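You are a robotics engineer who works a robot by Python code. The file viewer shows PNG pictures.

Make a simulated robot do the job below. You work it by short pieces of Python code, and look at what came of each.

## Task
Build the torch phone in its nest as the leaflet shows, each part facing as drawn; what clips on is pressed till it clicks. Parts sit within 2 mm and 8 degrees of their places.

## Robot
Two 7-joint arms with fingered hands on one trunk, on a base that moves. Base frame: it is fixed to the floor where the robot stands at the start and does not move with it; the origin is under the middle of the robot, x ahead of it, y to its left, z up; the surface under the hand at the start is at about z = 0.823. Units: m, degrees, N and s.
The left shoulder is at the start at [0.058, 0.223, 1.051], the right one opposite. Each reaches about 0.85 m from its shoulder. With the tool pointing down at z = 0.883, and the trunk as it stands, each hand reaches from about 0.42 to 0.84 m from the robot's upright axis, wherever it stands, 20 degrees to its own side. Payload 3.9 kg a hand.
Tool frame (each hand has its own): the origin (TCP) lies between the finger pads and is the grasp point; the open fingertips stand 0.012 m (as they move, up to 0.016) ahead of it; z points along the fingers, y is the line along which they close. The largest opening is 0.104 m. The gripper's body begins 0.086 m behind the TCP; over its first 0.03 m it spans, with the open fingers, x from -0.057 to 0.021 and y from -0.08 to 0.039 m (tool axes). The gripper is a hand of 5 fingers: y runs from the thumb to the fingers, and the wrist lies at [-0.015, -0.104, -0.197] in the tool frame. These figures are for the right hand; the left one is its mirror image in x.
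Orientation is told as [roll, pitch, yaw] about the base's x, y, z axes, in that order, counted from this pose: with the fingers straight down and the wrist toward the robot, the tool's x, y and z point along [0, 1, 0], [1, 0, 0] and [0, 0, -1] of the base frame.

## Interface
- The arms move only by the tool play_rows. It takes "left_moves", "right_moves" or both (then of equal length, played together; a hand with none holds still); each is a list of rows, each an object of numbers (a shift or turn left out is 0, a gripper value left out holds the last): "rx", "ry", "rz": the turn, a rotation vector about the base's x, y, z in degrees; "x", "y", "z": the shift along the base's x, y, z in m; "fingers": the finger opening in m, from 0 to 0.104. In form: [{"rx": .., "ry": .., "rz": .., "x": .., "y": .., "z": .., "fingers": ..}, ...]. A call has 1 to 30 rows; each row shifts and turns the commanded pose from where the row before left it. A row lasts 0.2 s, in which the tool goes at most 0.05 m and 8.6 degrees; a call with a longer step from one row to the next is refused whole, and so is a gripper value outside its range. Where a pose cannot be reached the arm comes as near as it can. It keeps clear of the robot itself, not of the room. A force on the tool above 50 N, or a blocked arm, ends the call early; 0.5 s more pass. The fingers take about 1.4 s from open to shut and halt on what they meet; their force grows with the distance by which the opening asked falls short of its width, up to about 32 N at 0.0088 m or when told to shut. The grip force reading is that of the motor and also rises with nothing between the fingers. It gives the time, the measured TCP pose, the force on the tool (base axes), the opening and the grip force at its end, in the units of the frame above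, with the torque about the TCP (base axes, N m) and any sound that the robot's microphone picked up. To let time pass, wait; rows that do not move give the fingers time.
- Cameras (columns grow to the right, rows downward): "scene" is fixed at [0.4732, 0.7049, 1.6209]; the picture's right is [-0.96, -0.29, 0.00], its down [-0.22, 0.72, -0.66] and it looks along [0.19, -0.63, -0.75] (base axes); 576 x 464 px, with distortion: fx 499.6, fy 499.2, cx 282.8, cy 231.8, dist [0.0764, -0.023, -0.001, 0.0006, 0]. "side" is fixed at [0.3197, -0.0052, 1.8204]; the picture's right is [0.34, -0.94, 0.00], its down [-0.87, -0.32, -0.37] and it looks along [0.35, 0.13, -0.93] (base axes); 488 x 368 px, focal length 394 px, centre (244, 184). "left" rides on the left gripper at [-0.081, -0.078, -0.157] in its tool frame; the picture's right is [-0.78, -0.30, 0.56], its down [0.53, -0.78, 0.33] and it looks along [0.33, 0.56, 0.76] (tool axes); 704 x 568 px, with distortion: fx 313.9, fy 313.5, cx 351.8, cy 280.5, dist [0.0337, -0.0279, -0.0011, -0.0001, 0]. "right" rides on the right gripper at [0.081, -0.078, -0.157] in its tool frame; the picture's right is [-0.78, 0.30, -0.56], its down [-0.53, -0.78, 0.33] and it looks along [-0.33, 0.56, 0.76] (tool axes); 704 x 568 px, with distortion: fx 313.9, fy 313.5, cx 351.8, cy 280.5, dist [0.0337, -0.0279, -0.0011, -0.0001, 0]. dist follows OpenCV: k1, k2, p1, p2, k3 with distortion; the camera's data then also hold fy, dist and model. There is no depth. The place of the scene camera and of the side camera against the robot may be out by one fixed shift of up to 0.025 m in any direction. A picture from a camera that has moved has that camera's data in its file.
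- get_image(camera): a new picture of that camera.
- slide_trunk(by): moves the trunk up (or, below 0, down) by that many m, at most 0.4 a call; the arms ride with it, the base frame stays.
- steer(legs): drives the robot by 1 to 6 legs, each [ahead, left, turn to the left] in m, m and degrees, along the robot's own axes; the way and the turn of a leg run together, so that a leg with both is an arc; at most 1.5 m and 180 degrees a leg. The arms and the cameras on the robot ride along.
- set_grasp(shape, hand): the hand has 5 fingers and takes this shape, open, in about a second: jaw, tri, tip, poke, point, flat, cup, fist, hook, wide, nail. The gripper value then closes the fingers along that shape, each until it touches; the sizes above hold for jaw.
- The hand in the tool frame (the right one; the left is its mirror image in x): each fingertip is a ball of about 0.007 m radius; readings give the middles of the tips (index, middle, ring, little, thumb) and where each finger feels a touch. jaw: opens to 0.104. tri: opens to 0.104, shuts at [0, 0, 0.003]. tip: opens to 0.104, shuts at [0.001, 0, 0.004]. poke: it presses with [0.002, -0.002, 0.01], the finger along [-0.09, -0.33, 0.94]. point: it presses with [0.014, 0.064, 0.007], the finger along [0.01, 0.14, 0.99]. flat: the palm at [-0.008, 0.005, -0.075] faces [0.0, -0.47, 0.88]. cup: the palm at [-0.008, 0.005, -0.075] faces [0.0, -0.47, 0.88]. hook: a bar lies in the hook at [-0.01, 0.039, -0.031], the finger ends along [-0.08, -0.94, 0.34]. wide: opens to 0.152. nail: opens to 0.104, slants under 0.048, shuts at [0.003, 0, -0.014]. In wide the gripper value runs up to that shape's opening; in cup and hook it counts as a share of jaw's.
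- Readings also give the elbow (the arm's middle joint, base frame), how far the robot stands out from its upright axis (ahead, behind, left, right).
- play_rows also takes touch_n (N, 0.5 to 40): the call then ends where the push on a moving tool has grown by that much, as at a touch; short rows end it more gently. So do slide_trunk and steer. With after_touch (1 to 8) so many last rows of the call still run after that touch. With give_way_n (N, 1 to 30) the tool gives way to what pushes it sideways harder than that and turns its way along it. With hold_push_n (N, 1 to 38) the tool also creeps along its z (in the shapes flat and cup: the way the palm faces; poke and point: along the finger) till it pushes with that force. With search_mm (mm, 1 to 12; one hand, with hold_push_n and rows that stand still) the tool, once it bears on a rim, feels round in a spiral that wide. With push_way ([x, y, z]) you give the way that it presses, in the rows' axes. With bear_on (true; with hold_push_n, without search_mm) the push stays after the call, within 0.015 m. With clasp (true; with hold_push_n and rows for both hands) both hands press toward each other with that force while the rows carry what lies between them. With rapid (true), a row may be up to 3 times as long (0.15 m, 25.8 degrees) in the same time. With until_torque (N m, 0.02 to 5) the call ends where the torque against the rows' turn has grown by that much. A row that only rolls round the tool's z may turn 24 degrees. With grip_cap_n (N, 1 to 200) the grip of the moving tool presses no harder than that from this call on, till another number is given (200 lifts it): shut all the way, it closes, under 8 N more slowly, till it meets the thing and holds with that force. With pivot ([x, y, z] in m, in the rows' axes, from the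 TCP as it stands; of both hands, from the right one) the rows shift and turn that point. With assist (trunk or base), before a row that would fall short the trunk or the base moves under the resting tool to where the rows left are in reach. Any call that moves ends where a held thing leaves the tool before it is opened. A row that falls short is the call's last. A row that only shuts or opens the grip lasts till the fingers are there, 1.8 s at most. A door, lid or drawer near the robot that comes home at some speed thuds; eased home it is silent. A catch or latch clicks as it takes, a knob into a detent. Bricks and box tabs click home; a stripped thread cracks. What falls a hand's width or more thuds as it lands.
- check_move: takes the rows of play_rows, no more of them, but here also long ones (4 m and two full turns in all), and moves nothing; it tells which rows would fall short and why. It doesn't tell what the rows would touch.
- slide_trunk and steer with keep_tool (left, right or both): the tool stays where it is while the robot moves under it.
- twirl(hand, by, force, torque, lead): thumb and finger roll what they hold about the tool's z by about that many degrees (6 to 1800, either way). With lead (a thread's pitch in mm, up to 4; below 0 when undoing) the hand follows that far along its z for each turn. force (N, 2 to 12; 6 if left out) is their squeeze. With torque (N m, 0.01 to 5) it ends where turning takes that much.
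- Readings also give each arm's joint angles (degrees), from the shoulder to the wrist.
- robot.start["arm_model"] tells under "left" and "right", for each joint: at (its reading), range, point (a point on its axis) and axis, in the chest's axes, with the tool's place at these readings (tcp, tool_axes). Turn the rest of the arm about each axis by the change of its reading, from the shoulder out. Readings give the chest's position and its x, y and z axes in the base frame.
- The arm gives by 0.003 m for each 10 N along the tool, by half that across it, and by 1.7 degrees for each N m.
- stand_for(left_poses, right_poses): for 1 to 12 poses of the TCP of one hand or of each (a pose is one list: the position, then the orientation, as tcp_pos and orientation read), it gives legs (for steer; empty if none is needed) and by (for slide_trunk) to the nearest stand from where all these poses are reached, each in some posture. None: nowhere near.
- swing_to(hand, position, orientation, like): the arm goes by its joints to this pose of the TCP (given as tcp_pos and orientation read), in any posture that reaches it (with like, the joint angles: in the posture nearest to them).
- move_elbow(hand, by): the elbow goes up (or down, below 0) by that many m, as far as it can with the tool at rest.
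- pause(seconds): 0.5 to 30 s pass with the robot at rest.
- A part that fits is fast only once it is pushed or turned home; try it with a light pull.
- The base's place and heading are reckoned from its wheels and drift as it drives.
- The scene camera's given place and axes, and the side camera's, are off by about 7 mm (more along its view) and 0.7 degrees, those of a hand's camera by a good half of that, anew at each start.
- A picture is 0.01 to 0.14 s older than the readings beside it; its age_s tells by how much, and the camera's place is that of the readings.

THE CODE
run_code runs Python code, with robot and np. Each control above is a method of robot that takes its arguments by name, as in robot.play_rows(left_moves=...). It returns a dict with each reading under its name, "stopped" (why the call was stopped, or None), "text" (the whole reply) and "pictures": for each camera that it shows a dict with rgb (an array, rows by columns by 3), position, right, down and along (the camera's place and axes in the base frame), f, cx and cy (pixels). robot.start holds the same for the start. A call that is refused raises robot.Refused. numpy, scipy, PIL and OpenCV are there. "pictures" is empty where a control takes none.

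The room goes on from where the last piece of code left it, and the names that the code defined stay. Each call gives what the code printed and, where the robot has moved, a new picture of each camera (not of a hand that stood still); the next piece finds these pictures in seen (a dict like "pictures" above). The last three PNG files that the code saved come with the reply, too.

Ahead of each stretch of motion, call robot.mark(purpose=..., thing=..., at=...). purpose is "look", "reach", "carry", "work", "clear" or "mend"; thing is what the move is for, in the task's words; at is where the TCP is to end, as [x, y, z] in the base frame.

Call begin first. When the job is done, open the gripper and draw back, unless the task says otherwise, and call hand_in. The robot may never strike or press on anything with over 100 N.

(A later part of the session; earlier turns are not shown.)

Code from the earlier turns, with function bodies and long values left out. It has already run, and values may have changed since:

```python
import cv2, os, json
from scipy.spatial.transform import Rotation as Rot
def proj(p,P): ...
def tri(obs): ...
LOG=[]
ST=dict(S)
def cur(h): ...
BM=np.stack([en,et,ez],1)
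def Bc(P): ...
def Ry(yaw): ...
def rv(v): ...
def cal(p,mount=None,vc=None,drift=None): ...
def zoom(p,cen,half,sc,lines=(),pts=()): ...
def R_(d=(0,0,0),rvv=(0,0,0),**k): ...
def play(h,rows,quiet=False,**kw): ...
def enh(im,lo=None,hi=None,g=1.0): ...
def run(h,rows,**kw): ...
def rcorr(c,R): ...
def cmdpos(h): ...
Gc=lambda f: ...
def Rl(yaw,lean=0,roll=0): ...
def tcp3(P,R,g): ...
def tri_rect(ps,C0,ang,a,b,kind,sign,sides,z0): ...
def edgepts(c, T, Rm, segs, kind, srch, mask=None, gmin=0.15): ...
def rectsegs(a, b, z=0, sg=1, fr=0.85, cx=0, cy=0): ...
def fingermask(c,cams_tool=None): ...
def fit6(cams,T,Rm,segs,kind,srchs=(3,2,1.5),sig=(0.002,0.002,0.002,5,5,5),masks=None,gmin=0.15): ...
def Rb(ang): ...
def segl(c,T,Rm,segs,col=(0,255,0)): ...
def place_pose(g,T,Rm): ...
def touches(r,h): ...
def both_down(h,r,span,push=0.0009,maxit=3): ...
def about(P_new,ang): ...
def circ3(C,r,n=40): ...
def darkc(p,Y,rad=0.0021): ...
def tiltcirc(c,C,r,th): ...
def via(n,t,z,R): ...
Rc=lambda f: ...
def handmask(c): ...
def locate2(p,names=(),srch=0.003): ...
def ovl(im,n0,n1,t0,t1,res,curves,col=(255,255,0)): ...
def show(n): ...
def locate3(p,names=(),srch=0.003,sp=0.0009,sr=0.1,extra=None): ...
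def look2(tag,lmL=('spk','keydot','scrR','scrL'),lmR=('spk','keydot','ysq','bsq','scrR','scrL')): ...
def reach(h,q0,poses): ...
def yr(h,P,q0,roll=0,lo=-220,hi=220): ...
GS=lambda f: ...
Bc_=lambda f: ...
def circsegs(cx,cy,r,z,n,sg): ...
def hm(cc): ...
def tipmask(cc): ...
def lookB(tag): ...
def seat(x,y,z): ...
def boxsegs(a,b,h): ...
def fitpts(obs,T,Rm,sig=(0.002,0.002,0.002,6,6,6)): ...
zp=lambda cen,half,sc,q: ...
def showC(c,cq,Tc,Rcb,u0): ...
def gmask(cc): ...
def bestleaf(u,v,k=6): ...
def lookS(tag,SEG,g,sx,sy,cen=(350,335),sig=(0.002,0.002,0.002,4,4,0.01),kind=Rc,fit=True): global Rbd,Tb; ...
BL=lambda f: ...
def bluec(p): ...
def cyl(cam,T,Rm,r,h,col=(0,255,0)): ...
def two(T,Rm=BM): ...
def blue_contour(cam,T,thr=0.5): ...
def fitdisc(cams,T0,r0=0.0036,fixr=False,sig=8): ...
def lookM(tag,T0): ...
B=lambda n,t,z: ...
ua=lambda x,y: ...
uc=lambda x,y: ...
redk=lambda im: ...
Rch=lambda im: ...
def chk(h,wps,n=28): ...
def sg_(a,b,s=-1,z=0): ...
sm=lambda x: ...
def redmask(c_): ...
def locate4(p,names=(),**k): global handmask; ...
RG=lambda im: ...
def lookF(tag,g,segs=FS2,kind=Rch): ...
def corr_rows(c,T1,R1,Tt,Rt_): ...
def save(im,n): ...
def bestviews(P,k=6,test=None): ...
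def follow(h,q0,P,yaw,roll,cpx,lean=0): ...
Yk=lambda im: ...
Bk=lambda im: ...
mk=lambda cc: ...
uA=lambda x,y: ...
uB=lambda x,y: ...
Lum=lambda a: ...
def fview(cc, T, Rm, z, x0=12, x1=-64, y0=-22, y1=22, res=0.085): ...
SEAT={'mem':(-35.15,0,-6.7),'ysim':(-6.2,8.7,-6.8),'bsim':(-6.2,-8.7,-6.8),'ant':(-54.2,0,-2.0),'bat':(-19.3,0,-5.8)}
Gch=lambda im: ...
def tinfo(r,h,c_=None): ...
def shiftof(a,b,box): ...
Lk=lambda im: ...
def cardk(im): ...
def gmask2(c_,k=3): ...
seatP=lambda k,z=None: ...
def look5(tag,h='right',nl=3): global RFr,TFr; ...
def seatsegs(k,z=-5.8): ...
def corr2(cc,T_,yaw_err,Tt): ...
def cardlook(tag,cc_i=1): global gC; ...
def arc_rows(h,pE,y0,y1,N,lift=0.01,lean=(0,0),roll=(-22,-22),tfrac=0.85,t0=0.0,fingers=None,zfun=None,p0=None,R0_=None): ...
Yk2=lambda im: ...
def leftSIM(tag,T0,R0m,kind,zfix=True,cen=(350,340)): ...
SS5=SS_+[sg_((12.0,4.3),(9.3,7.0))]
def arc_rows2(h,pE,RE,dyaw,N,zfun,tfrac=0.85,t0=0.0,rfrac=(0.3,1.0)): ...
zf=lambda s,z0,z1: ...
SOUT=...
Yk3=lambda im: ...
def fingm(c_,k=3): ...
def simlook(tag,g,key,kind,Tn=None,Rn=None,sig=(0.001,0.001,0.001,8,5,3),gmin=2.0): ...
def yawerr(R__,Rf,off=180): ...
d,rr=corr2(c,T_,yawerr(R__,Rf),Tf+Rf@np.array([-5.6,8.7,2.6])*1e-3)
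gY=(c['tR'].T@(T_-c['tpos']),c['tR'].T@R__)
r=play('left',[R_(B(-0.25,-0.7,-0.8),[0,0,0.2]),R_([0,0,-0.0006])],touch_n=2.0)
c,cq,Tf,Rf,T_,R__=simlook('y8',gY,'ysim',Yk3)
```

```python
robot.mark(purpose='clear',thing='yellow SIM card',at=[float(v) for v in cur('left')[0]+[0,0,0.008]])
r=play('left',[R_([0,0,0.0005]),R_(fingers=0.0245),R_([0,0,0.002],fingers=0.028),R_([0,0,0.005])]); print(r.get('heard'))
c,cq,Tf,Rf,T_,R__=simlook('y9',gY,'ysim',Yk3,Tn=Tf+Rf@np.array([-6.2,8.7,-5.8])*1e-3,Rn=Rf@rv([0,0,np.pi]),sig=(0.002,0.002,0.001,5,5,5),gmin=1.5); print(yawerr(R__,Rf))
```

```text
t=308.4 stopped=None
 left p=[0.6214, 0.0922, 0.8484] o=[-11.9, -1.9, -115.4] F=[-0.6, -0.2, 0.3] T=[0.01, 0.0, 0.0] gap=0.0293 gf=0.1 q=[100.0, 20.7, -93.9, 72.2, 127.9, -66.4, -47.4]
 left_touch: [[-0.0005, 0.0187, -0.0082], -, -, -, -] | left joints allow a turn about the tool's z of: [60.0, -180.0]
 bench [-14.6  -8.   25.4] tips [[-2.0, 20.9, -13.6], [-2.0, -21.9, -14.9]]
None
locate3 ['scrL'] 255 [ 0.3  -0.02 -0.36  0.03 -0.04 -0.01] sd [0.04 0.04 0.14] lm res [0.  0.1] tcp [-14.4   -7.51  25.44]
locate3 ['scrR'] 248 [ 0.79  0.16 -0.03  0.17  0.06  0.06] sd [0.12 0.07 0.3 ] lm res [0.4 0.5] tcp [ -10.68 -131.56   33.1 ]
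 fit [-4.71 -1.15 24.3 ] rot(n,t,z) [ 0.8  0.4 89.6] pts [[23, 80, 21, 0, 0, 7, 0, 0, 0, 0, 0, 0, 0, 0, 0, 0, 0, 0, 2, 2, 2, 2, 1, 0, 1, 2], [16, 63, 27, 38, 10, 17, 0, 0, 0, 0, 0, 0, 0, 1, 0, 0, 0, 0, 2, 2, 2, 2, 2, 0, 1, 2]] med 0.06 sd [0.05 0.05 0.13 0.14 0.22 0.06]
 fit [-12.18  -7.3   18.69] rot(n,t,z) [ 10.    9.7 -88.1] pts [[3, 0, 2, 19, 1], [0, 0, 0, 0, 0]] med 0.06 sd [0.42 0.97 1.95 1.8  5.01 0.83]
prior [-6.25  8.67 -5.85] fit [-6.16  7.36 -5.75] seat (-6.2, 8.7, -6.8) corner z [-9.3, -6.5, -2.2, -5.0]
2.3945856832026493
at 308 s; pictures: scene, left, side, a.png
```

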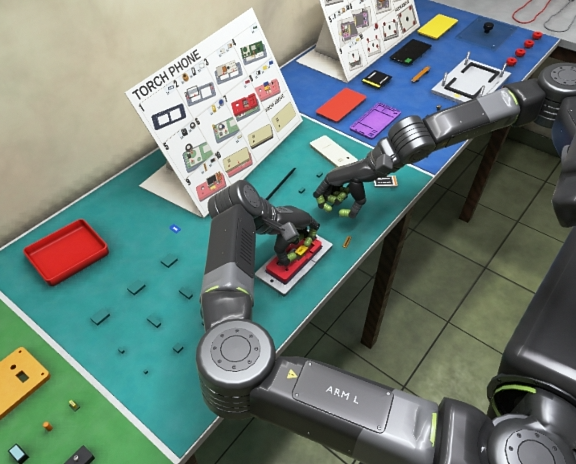

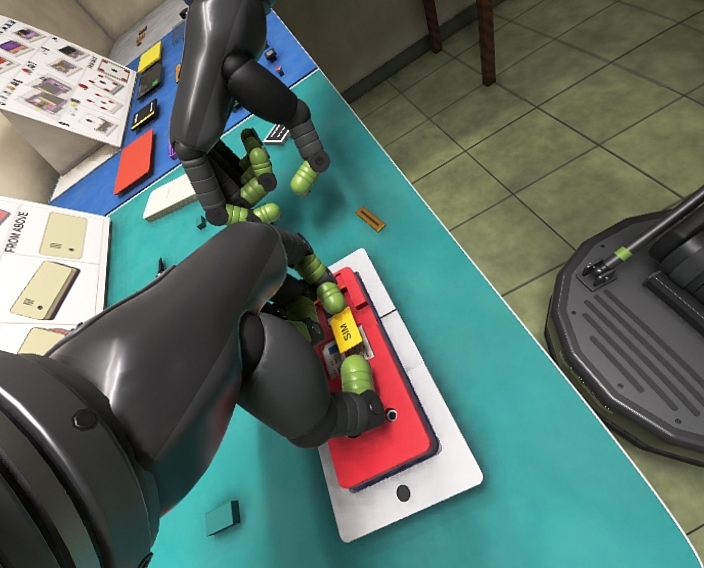

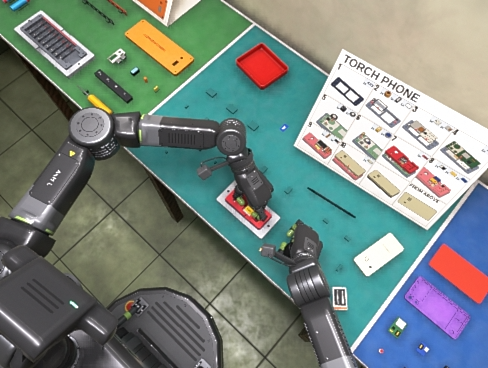

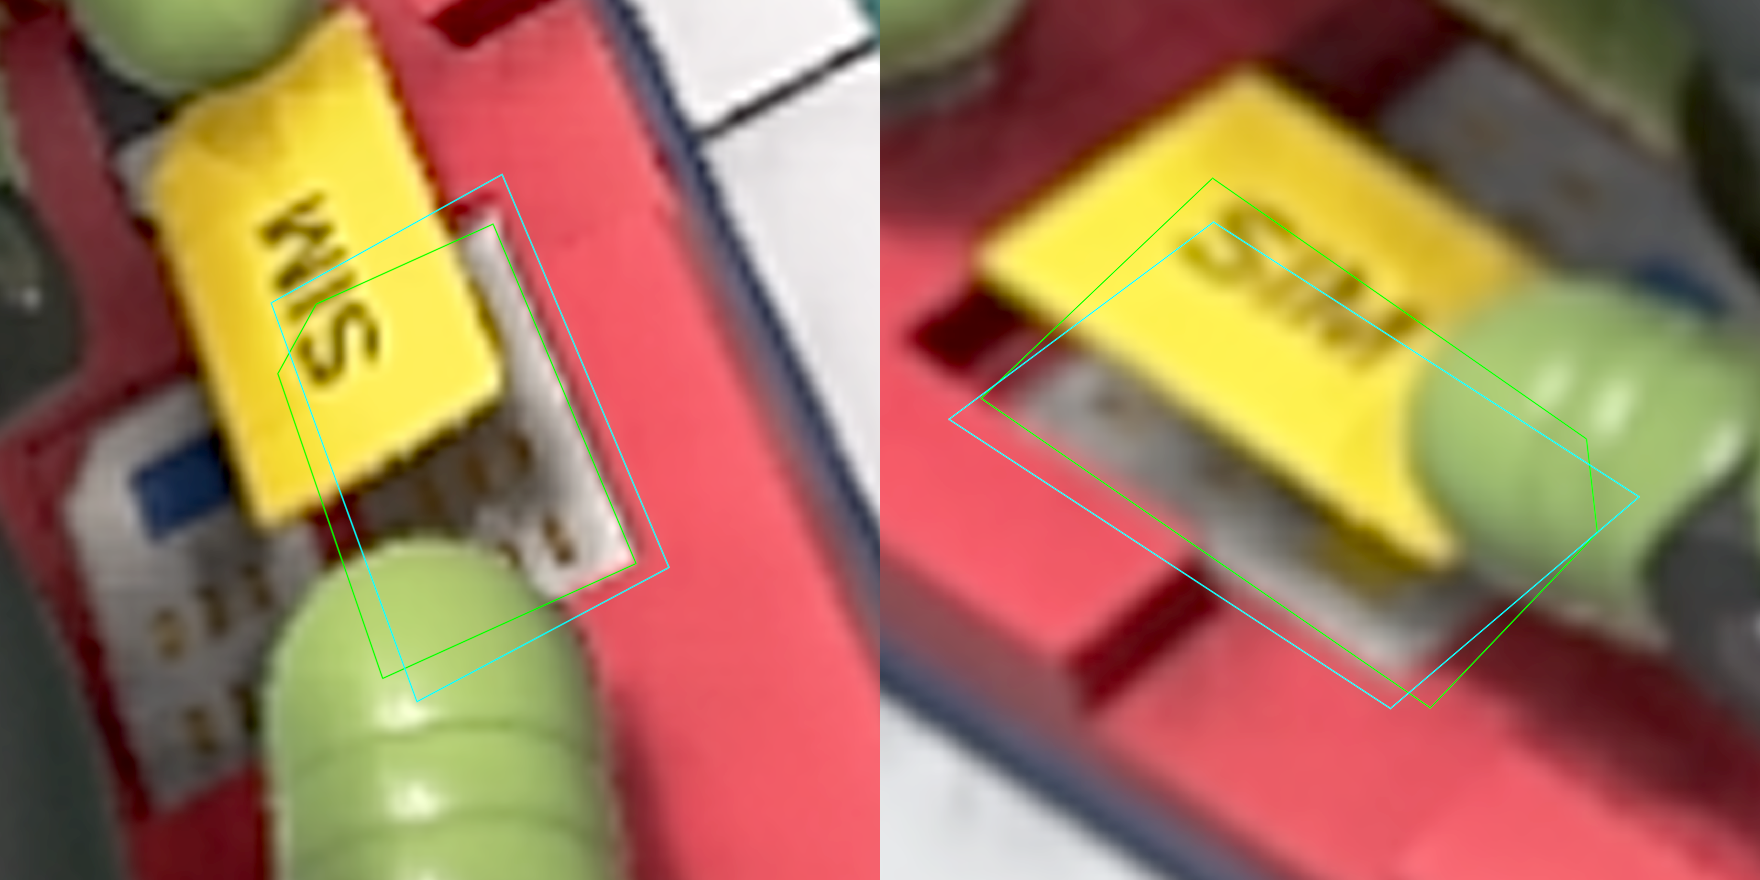

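```python
Tn=c['tpos']+c['tR']@(gY[0]+[0.0005,0.005,0.002]); Rn=c['tR']@gY[1]
for it in range(2):
    T_,R__=fit6([c,cq],Tn,Rn,SS5,Yk3,srchs=(6,4,2,1.2),sig=(0.003,0.003,0.003,15,15,8),masks=[fingm(c),fingm(cq)],gmin=2.5); Tn,Rn=T_,R__
print((Rf.T@(T_-Tf)*1000).round(2),yawerr(R__,Rf),[ (Rf.T@(T_+R__@np.array([x,y,0])*1e-3-Tf)*1000).round(1).tolist() for x,y in ((12.5,-7.5),(12.5,7.5),(-12.5,7.5),(-12.5,-7.5))])
tipsL=np.array(ST['left_fingertips']); print([(Rf.T@(c['tpos']+c['tR']@t-Tf)*1000).round(1) for t in tipsL])
print('SIM end rel index tip (tool)',(c['tR'].T@(T_+R__@np.array([0.0125,0,0])-c['tpos'])-tipsL[0])*1000)
save(np.hstack([enh(zoom(x,proj(x,T_),(hw,hw),440/hw,segl(x,T_,R__,SOUT)),g=0.7)[:880,:880] for x,hw in ((c,45),(cq,45))]),'a.png')
```

```text
fit [-13.17 -12.51  34.4 ] rot(n,t,z) [ -1.3   1.  -90.5] pts [[8, 18, 13, 21, 4], [0, 15, 12, 23, 0]] med 0.08 sd [0.09 0.1  0.2  0.98 0.96 0.55]
 fit [-13.17 -12.51  34.41] rot(n,t,z) [ -1.3   1.  -90.5] pts [[8, 18, 13, 21, 4], [0, 15, 12, 23, 0]] med 0.08 sd [0.09 0.1  0.2  0.98 0.96 0.55]
[-11.47   8.52   9.93] -0.1293969081068269 [[-24.0, 16.0, 9.7], [-24.0, 1.0, 9.6], [1.0, 1.0, 10.2], [1.0, 16.0, 10.3]]
[array([-27. ,   9.9,  15.2]), array([ -1.7, -10.3,  49.6]), array([  0.8, -26.6,  54.7]), array([  0.5, -39.5,  57.9]), array([15.8,  7.8, 15.4])]
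SIM end rel index tip (tool) [ 2.2657 -3.2118  5.1797]
at 308 s; pictures: a.png
```

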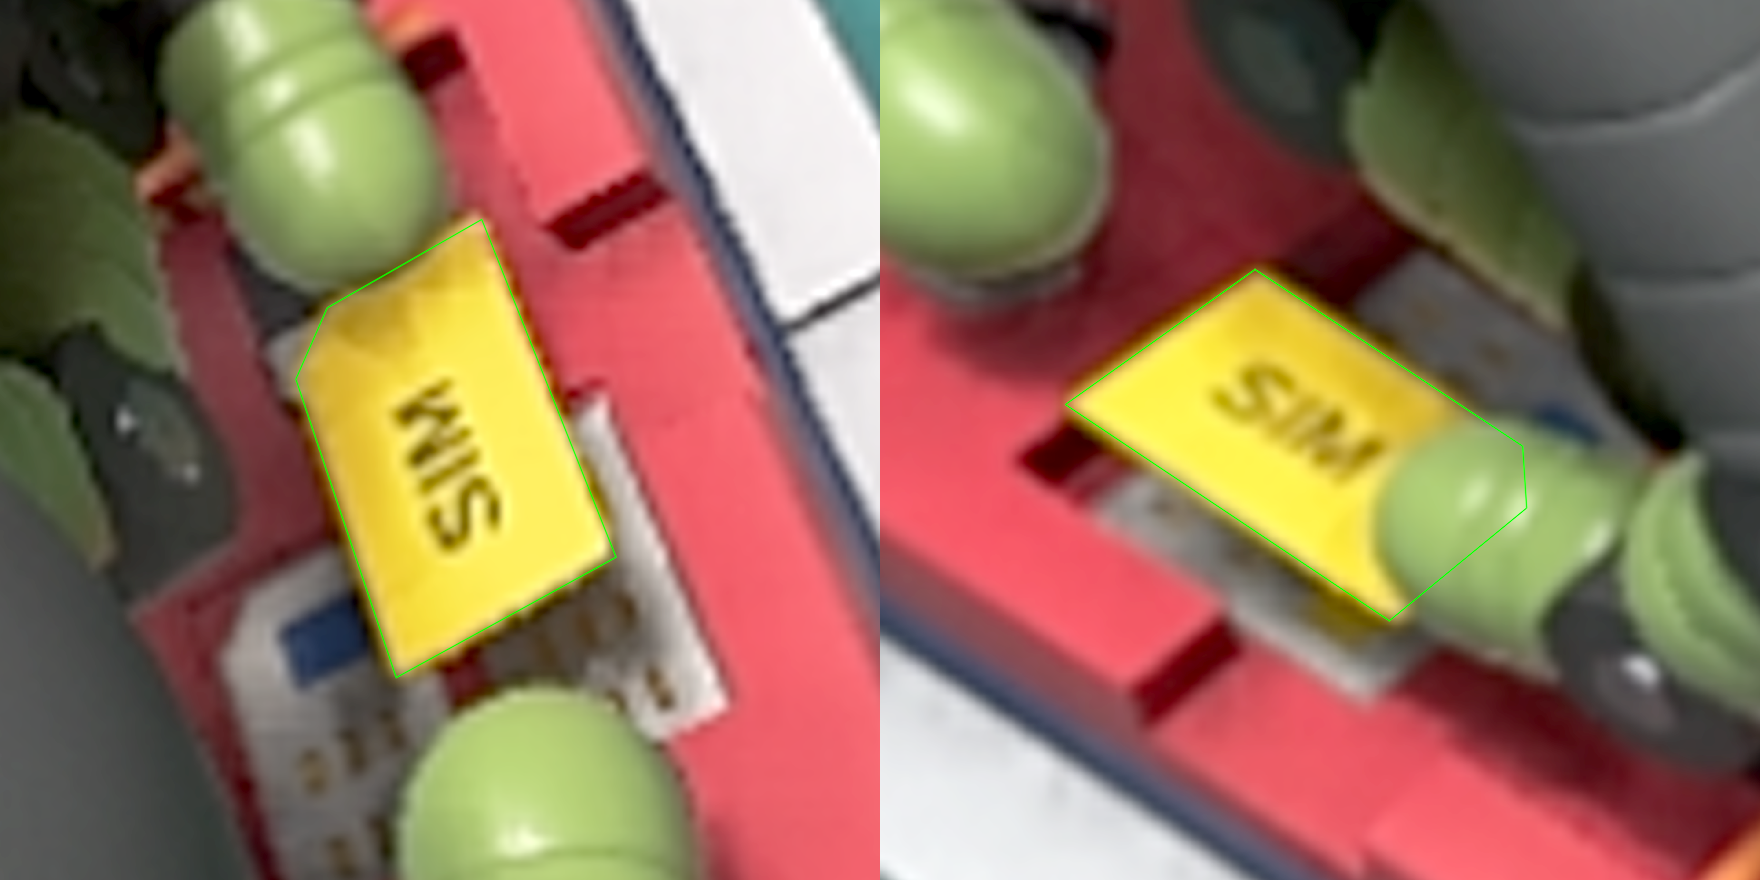

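```python
seen_=set()
for x in LOG:
    if x.get('shape')=='nail' and x.get('fingertips') is not None:
        k=(x['cam'],round(x['finger_gap']*1000/3))
        if k not in seen_ and x['finger_gap']>0.024: seen_.add(k); print(x['tag'],x['cam'],x['finger_gap'],(np.array(x['fingertips'])[[0,4]]*1000).round(1).tolist())
for f in (0.04,0.05,0.06,0.07,0.08,0.104):
    ck=robot.check_move(left_moves=[R_([0,0,0.02],fingers=f)]); print(f,[l for l in ck['text'].split('\n')][1][:260])
```

```text
premic left 0.1034 [[-1.6, 58.1, 2.9], [0.6, -58.1, 2.9]]
win1 left 0.0435 [[-1.2, 29.3, -14.0], [-1.0, -29.6, -15.2]]
win2 left 0.031 [[-2.8, 22.1, -14.6], [-1.2, -25.0, -14.7]]
win10 left 0.0455 [[-0.9, 30.1, -14.5], [-1.0, -30.0, -15.4]]
win11 left 0.0393 [[-1.5, 25.3, -14.1], [-1.6, -28.6, -13.2]]
win16 left 0.0343 [[-1.8, 23.3, -13.9], [-2.0, -25.5, -16.0]]
disp6 left 0.0374 [[-1.8, 25.6, -13.3], [-2.7, -28.4, -14.6]]
brd0 right 0.1043 [[-0.5, 58.5, 1.6], [-0.4, -60.0, 1.5]]
brd1 right 0.0447 [[1.4, 29.1, -13.2], [0.9, -29.2, -14.8]]
brd3 right 0.0399 [[2.1, 26.1, -13.9], [1.7, -28.2, -14.8]]
brd4 right 0.0371 [[2.0, 26.0, -13.0], [1.7, -28.2, -14.8]]
g1 left 0.0976 [[-1.0, 58.5, 3.4], [-0.3, -59.0, 1.8]]
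c6 left 0.1038 [[-2.0, 57.8, 1.9], [-0.3, -59.0, 1.8]]
y1 left 0.0277 [[-2.2, 20.6, -13.9], [-1.9, -22.1, -15.0]]
0.04 left fingertips at the last pose, as now bent (base frame): [[0.613, 0.074, 0.883], [0.641, 0.09, 0.917], [0.658, 0.085, 0.921], [0.67, 0.08, 0.925], [0.632, 0.113, 0.882]]
0.05 left fingertips at the last pose, as now bent (base frame): [[0.613, 0.074, 0.883], [0.641, 0.09, 0.917], [0.658, 0.085, 0.921], [0.67, 0.08, 0.925], [0.632, 0.113, 0.882]]
0.06 left fingertips at the last pose, as now bent (base frame): [[0.613, 0.074, 0.883], [0.641, 0.09, 0.917], [0.658, 0.085, 0.921], [0.67, 0.08, 0.925], [0.632, 0.113, 0.882]]
0.07 left fingertips at the last pose, as now bent (base frame): [[0.613, 0.074, 0.883], [0.641, 0.09, 0.917], [0.658, 0.085, 0.921], [0.67, 0.08, 0.925], [0.632, 0.113, 0.882]]
0.08 left fingertips at the last pose, as now bent (base frame): [[0.613, 0.074, 0.883], [0.641, 0.09, 0.917], [0.658, 0.085, 0.921], [0.67, 0.08, 0.925], [0.632, 0.113, 0.882]]
0.104 left fingertips at the last pose, as now bent (base frame): [[0.613, 0.074, 0.883], [0.641, 0.09, 0.917], [0.658, 0.085, 0.921], [0.67, 0.08, 0.925], [0.632, 0.113, 0.882]]
at 308 s; pictures: scene, side
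```

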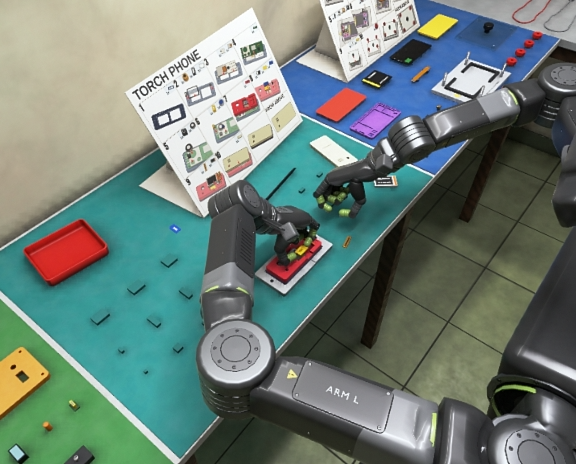

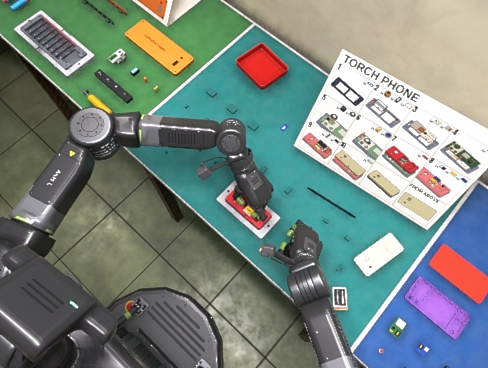

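```python
robot.mark(purpose='mend',thing='yellow SIM card',at=[float(v) for v in cur('left')[0]+B(0,24,4)])
xt=cur('left')[1][:,0]
rows=[R_(B(0,21/6,12/6),xt*(4/6),fingers=f) for f in (0.035,0.041,0.047,0.053,0.059,0.066)]
print(Rot.from_matrix(Ry(-90).T@rv(np.radians(xt*4))@cur('left')[1]).as_euler('XYZ',degrees=True))
r=play('left',rows)
def hang(tag,Tn,Rn,sr=(6,4,2,1.2)):
    c,cq,Tf,Rf=look5(tag,nl=3)
    for it in range(2):
        T_,R__=fit6([c,cq],Tn,Rn,SS5,Yk3,srchs=sr,sig=(0.003,0.003,0.003,15,15,8),masks=[fingm(c),fingm(cq)],gmin=2.5); Tn,Rn=T_,R__
    print((Rf.T@(T_-Tf)*1000).round(2),round(yawerr(R__,Rf),1),[ (Rf.T@(T_+R__@np.array([x,y,0])*1e-3-Tf)*1000).round(1).tolist() for x,y in ((12.5,-7.5),(12.5,7.5),(-12.5,7.5),(-12.5,-7.5))])
    tipsL=np.array(ST['left_fingertips']); print('tips',[(Rf.T@(c['tpos']+c['tR']@t-Tf)*1000).round(1).tolist() for t in tipsL[[0,4]]])
    print('SIM end rel index tip (frame)',(Rf.T@(T_+R__@np.array([0.0125,0,0])-c['tpos']-c['tR']@tipsL[0])*1000).round(1))
    save(np.hstack([enh(zoom(x,proj(x,T_),(hw,hw),440/hw,segl(x,T_,R__,SOUT)+segl(x,Tf,Rf,seatsegs('ysim'),(0,255,255))),g=0.7)[:880,:880] for x,hw in ((c,55),(cq,50))]),'a.png')
    return c,cq,Tf,Rf,T_,R__
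p_,R_now=cur('left'); tip=p_+R_now@np.array(ST['left_fingertips'][0]); print(Rf.T@(tip-Tf)*1000)
Rn=Rf@rv([0,np.radians(20),0])@rv([0,0,np.pi]); Tn=tip+Rf@np.array([1.2,-1.4,-6])*1e-3-Rn[:,0]*0.0125
c,cq,Tf,Rf,T_,R__=hang('y10',Tn,Rn,sr=(8,5,2,1.2))
```

```text
[  2.7934 -11.7445   3.8021]
t=310.2 stopped=None
 left p=[0.6279, 0.1124, 0.8601] o=[-11.6, 2.0, -116.4] F=[0.7, -0.3, -0.2] T=[0.0, 0.02, 0.03] gap=0.0654 gf=0.2 q=[102.5, 21.7, -94.5, 72.9, 126.6, -70.2, -46.1]
 left joints allow a turn about the tool's z of: [60.0, -190.0]
 bench [-16.4  13.1  37.1] tips [[-0.4, 40.1, -0.5], [-0.1, -41.2, -0.1]]
[-25.8668  14.6719  11.6188]
locate3 [] 166 [ 0.28 -0.27  0.29  0.01 -0.01 -0.  ] sd [0.06 0.06 0.2 ] lm res [] tcp [-15.17  12.83  37.62]
locate3 ['scrR'] 248 [ 0.79  0.2  -0.04  0.16  0.06  0.04] sd [0.12 0.06 0.28] lm res [0.3 0.4] tcp [ -10.73 -131.42   33.08]
 fit [-4.69 -1.11 24.21] rot(n,t,z) [ 0.7  0.2 89.7] pts [[11, 68, 14, 0, 0, 0, 1, 3, 3, 2, 2, 2, 2, 1, 0, 0, 0, 0, 2, 2, 2, 2, 2, 2, 2, 2], [26, 64, 27, 38, 24, 0, 1, 2, 2, 2, 2, 2, 2, 2, 2, 0, 0, 0, 2, 2, 2, 2, 2, 2, 2, 2]] med 0.07 sd [0.06 0.06 0.13 0.12 0.24 0.07]
 fit [-11.31  -8.4   19.85] rot(n,t,z) [ -1.1  -1.5 -94.2] pts [[8, 16, 11, 20, 3], [0, 7, 12, 19, 0]] med 0.06 sd [0.09 0.11 0.2  0.98 1.18 0.67]
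 fit [-11.21  -8.4   19.56] rot(n,t,z) [ -0.8  -0.2 -93.8] pts [[8, 16, 11, 19, 3], [0, 7, 12, 19, 0]] med 0.06 sd [0.09 0.1  0.2  0.98 1.23 0.6 ]
[-7.31  6.43 -4.77] -3.5 [[-19.3, 14.7, -4.8], [-20.2, -0.3, -4.8], [4.7, -1.8, -4.8], [5.6, 13.1, -4.7]]
tips [[-26.2, 13.5, 12.3], [54.9, 8.3, 15.1]]
SIM end rel index tip (frame) [  6.4  -6.3 -17.1]
at 310 s; pictures: scene, left, side, a.png
```

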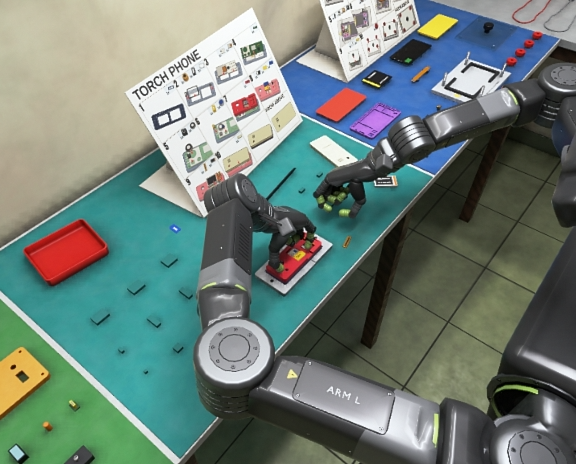

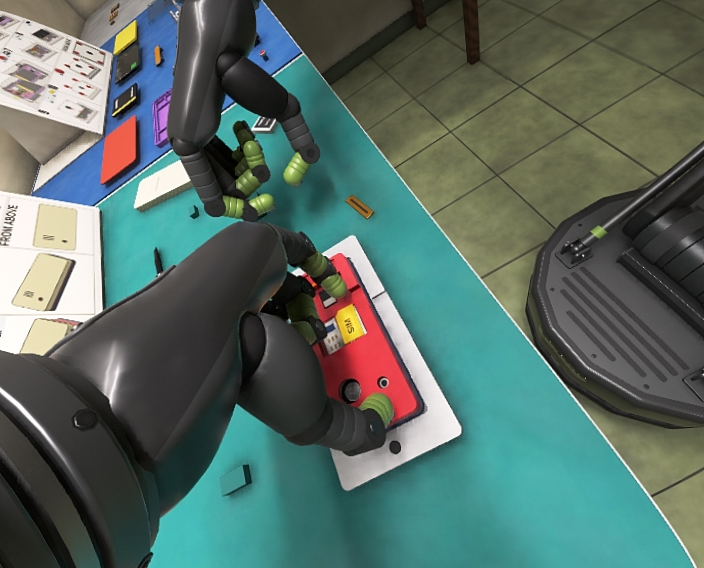

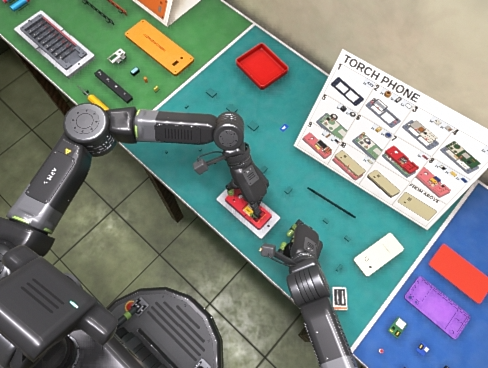

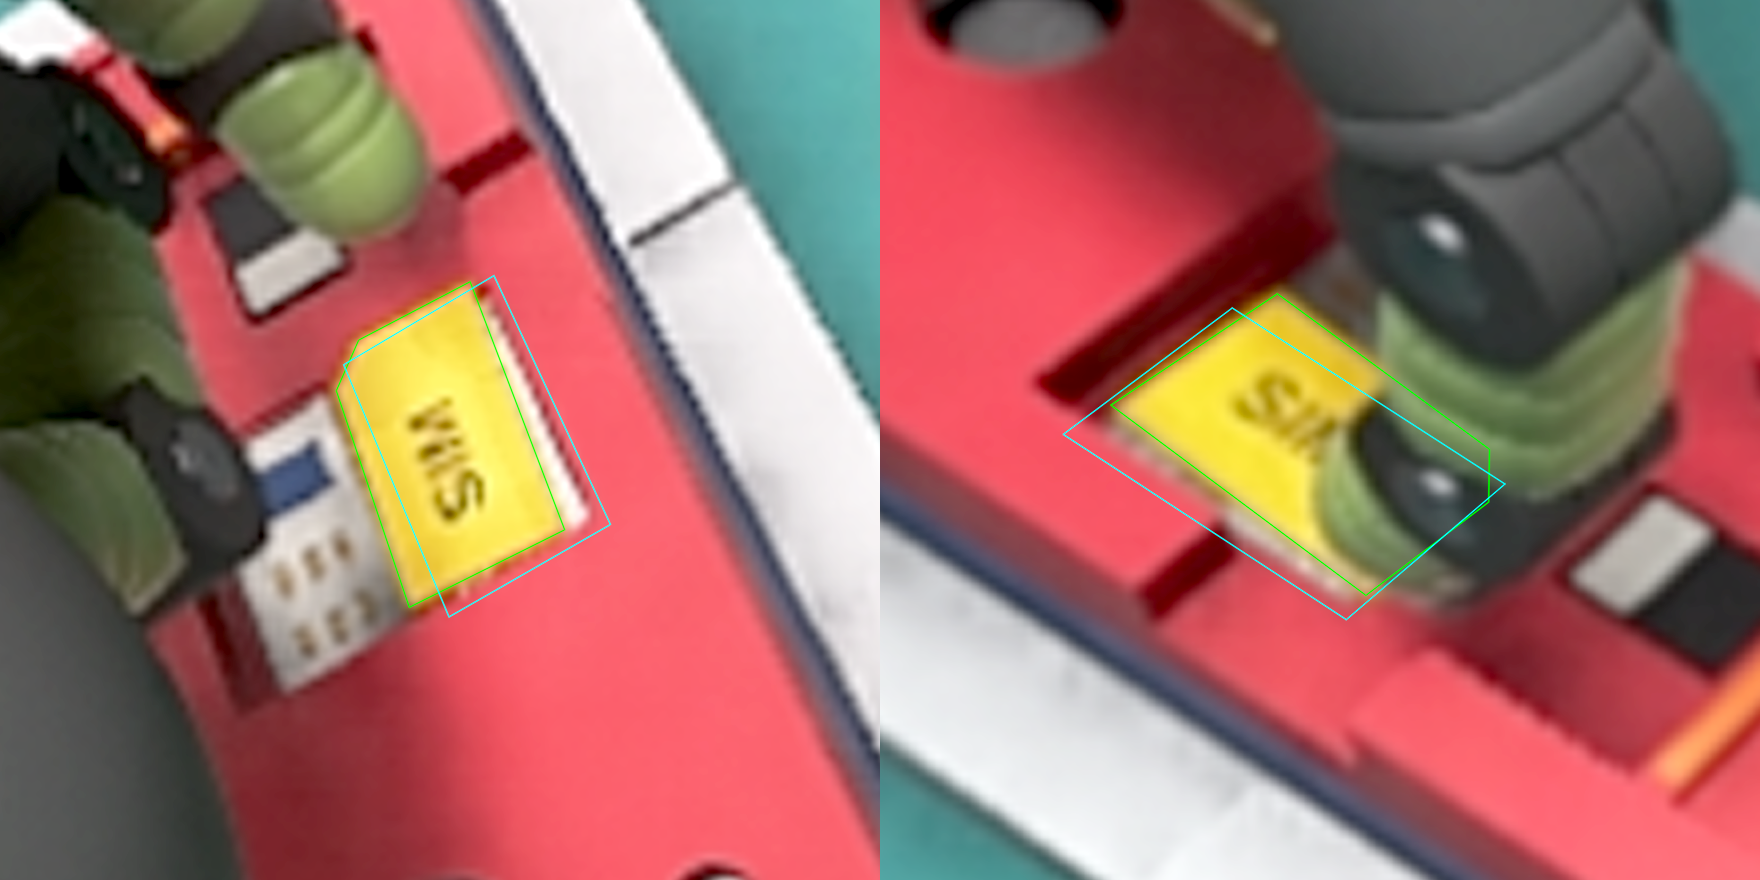

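```python
bytag={p_['tag']:p_ for p_ in LOG}; cA,cB=cal(bytag['c6']),cal(bytag['c6r'])
tA=cA['tpos']+cA['tR']@np.array(bytag['c6']['fingertips'][0]); tN=c['tpos']+c['tR']@np.array(ST['left_fingertips'][0])
ims=[enh(zoom(x,proj(x,t_)+o_,(45,45),10,pts=[(proj(x,t_),(255,0,0))]),g=0.6) for x,t_,o_ in ((cA,tA,[-15,-10]),(cB,tA,[-10,-20]),(c,tN,[-15,-15]),(cq,tN,[5,-20]))]
save(np.vstack([np.hstack(ims[:2]),np.hstack(ims[2:])]),'a.png')
```

```text
at 310 s; pictures: a.png
```

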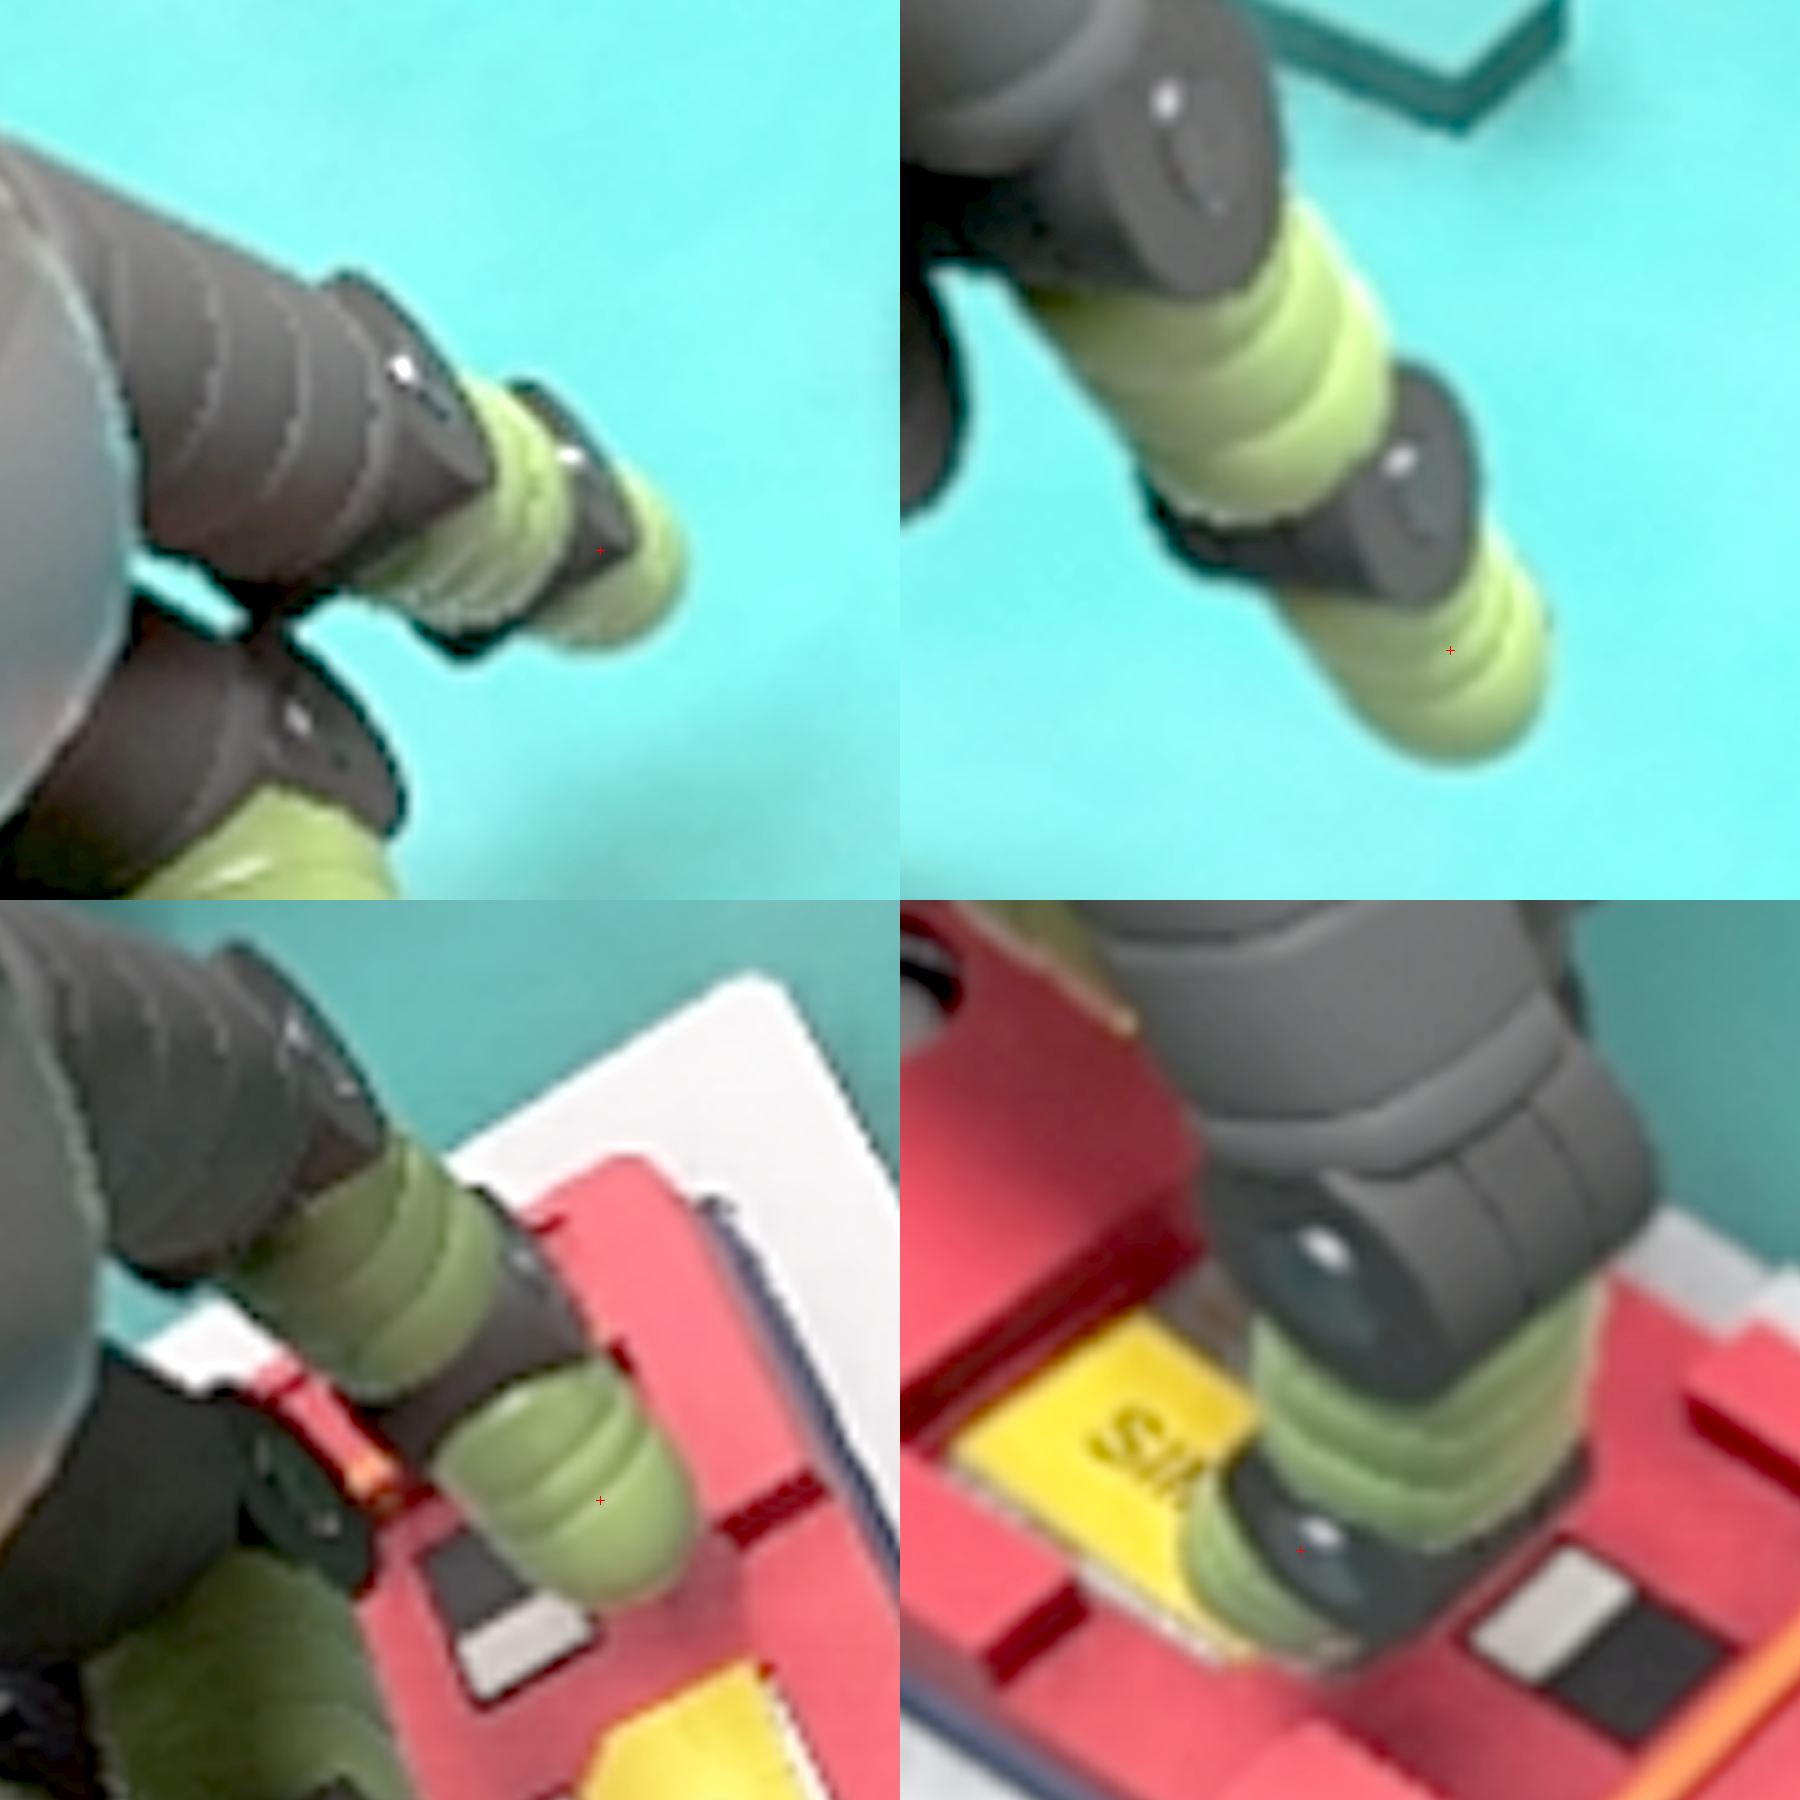

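```python
def px(x,t_,o_,u): return proj(x,t_)+o_-45+np.array(u)/10
o,res=tri([(cA,px(cA,tA,[-15,-10],(578,465))),(cB,px(cB,tA,[-10,-20],(1412-900,488)))]); v=cA['tR'].T@(o-tA)*1000; print('full: DIP disc rel tip',v.round(1),'pitch',np.degrees(np.arctan2(-v[2],v[1])),res)
o,res=tri([(c,px(c,tN,[-15,-15],(530,1268-900))),(cq,px(cq,tN,[5,-20],(1322-900,1555-900)))]); v=c['tR'].T@(o-tN)*1000; print('66: DIP disc rel tip',v.round(1),'pitch',np.degrees(np.arctan2(-v[2],v[1])),res)
```

```text
full: DIP disc rel tip [ -7.5  -5.1 -14.1] pitch 109.71026129349009 [array([0. , 0.1]), array([ 0.1, -0.1])]
66: DIP disc rel tip [ -7.5   8.9 -13.1] pitch 55.67511666365691 [array([ 0.2, -0. ]), array([ 0.2, -0.1])]
at 310 s; pictures: none, as the robot has not moved
```

```python
Rpk=Rl(-92,-1,-8); tipF=np.array([-0.0012,0.0550,0.0026])
pP=Tf+Rf@np.array([-9.0,5.5,6.0])*1e-3-Rpk@tipF; print(Bc(pP)*1000)
robot.mark(purpose='mend',thing='yellow SIM card',at=[float(v) for v in pP-[0,0,0.004]])
d=pP-c['tpos']; rr=rcorr(c,Rpk); print(BM.T@d*1000,rr)
rows=[R_([d[0]*0.25,d[1]*0.25,0.002],rr*0.3,fingers=0.096),R_([d[0]*0.4,d[1]*0.4,0.0],rr*0.4),R_([d[0]*0.27,d[1]*0.27,(d[2]-0.002)*0.5],rr*0.3),R_([d[0]*0.08,d[1]*0.08,(d[2]-0.002)*0.5])]
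r=run('left',rows)
def tipinfo(tag):
    c,cq,Tf,Rf=look5(tag,nl=3); tipsL=np.array(ST['left_fingertips']); tp_=[(Rf.T@(c['tpos']+c['tR']@t-Tf)*1000) for t in tipsL[[0,4]]]; print('tips',np.round(tp_,1).tolist())
    return c,cq,Tf,Rf,tp_[0]
c,cq,Tf,Rf,ti=tipinfo('y11')
save(np.hstack([enh(zoom(x,proj(x,Tf+Rf@np.array([-6,5,-5])*1e-3),(hw,hw),440/hw,segl(x,T_,R__,SOUT)+segl(x,Tf,Rf,seatsegs('ysim'),(0,255,255))),g=0.7)[:880,:880] for x,hw in ((c,45),(cq,45))]),'a.png')
```

```text
[-6.6902 44.8048 33.6867]
[ 8.4812 31.9701 -3.9313] [-2.4363 -2.8223  1.7348]
t=311.5 stopped=None
 left p=[0.6488, 0.1378, 0.8549] o=[-8.2, 1.2, -114.6] F=[-0.2, -0.6, 0.1] T=[0.01, -0.02, -0.03] gap=0.0957 gf=0.0 q=[103.2, 27.5, -95.5, 77.0, 125.7, -67.1, -48.1]
 left joints allow a turn about the tool's z of: [70.0, -220.0]
 bench [-6.8 44.6 31.9] tips [[-0.6, 53.1, 4.0], [0.3, -55.9, 3.1]]
locate3 ['scrL'] 146 [-0.23  0.34  0.83 -0.04  0.05  0.05] sd [0.06 0.09 0.29] lm res [0.1 0.3] tcp [-6.11 45.03 33.3 ]
locate3 ['scrR'] 277 [ 0.82  0.28 -0.12  0.17  0.07  0.05] sd [0.12 0.06 0.28] lm res [0.3 0.3] tcp [ -10.68 -131.28   33.22]
 fit [-4.64 -1.07 23.99] rot(n,t,z) [ 0.4 -0.  89.8] pts [[30, 58, 16, 22, 0, 0, 2, 2, 2, 2, 2, 2, 2, 1, 1, 2, 2, 2, 2, 2, 2, 2, 2, 2, 2, 2], [37, 64, 27, 38, 24, 27, 1, 2, 2, 2, 1, 0, 0, 0, 0, 0, 0, 0, 2, 2, 2, 2, 2, 2, 2, 2]] med 0.09 sd [0.04 0.04 0.08 0.07 0.17 0.06]
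tips [[-6.9, 4.4, 4.3], [102.0, 0.2, 7.3]]
at 312 s; pictures: scene, left, side, a.png
```

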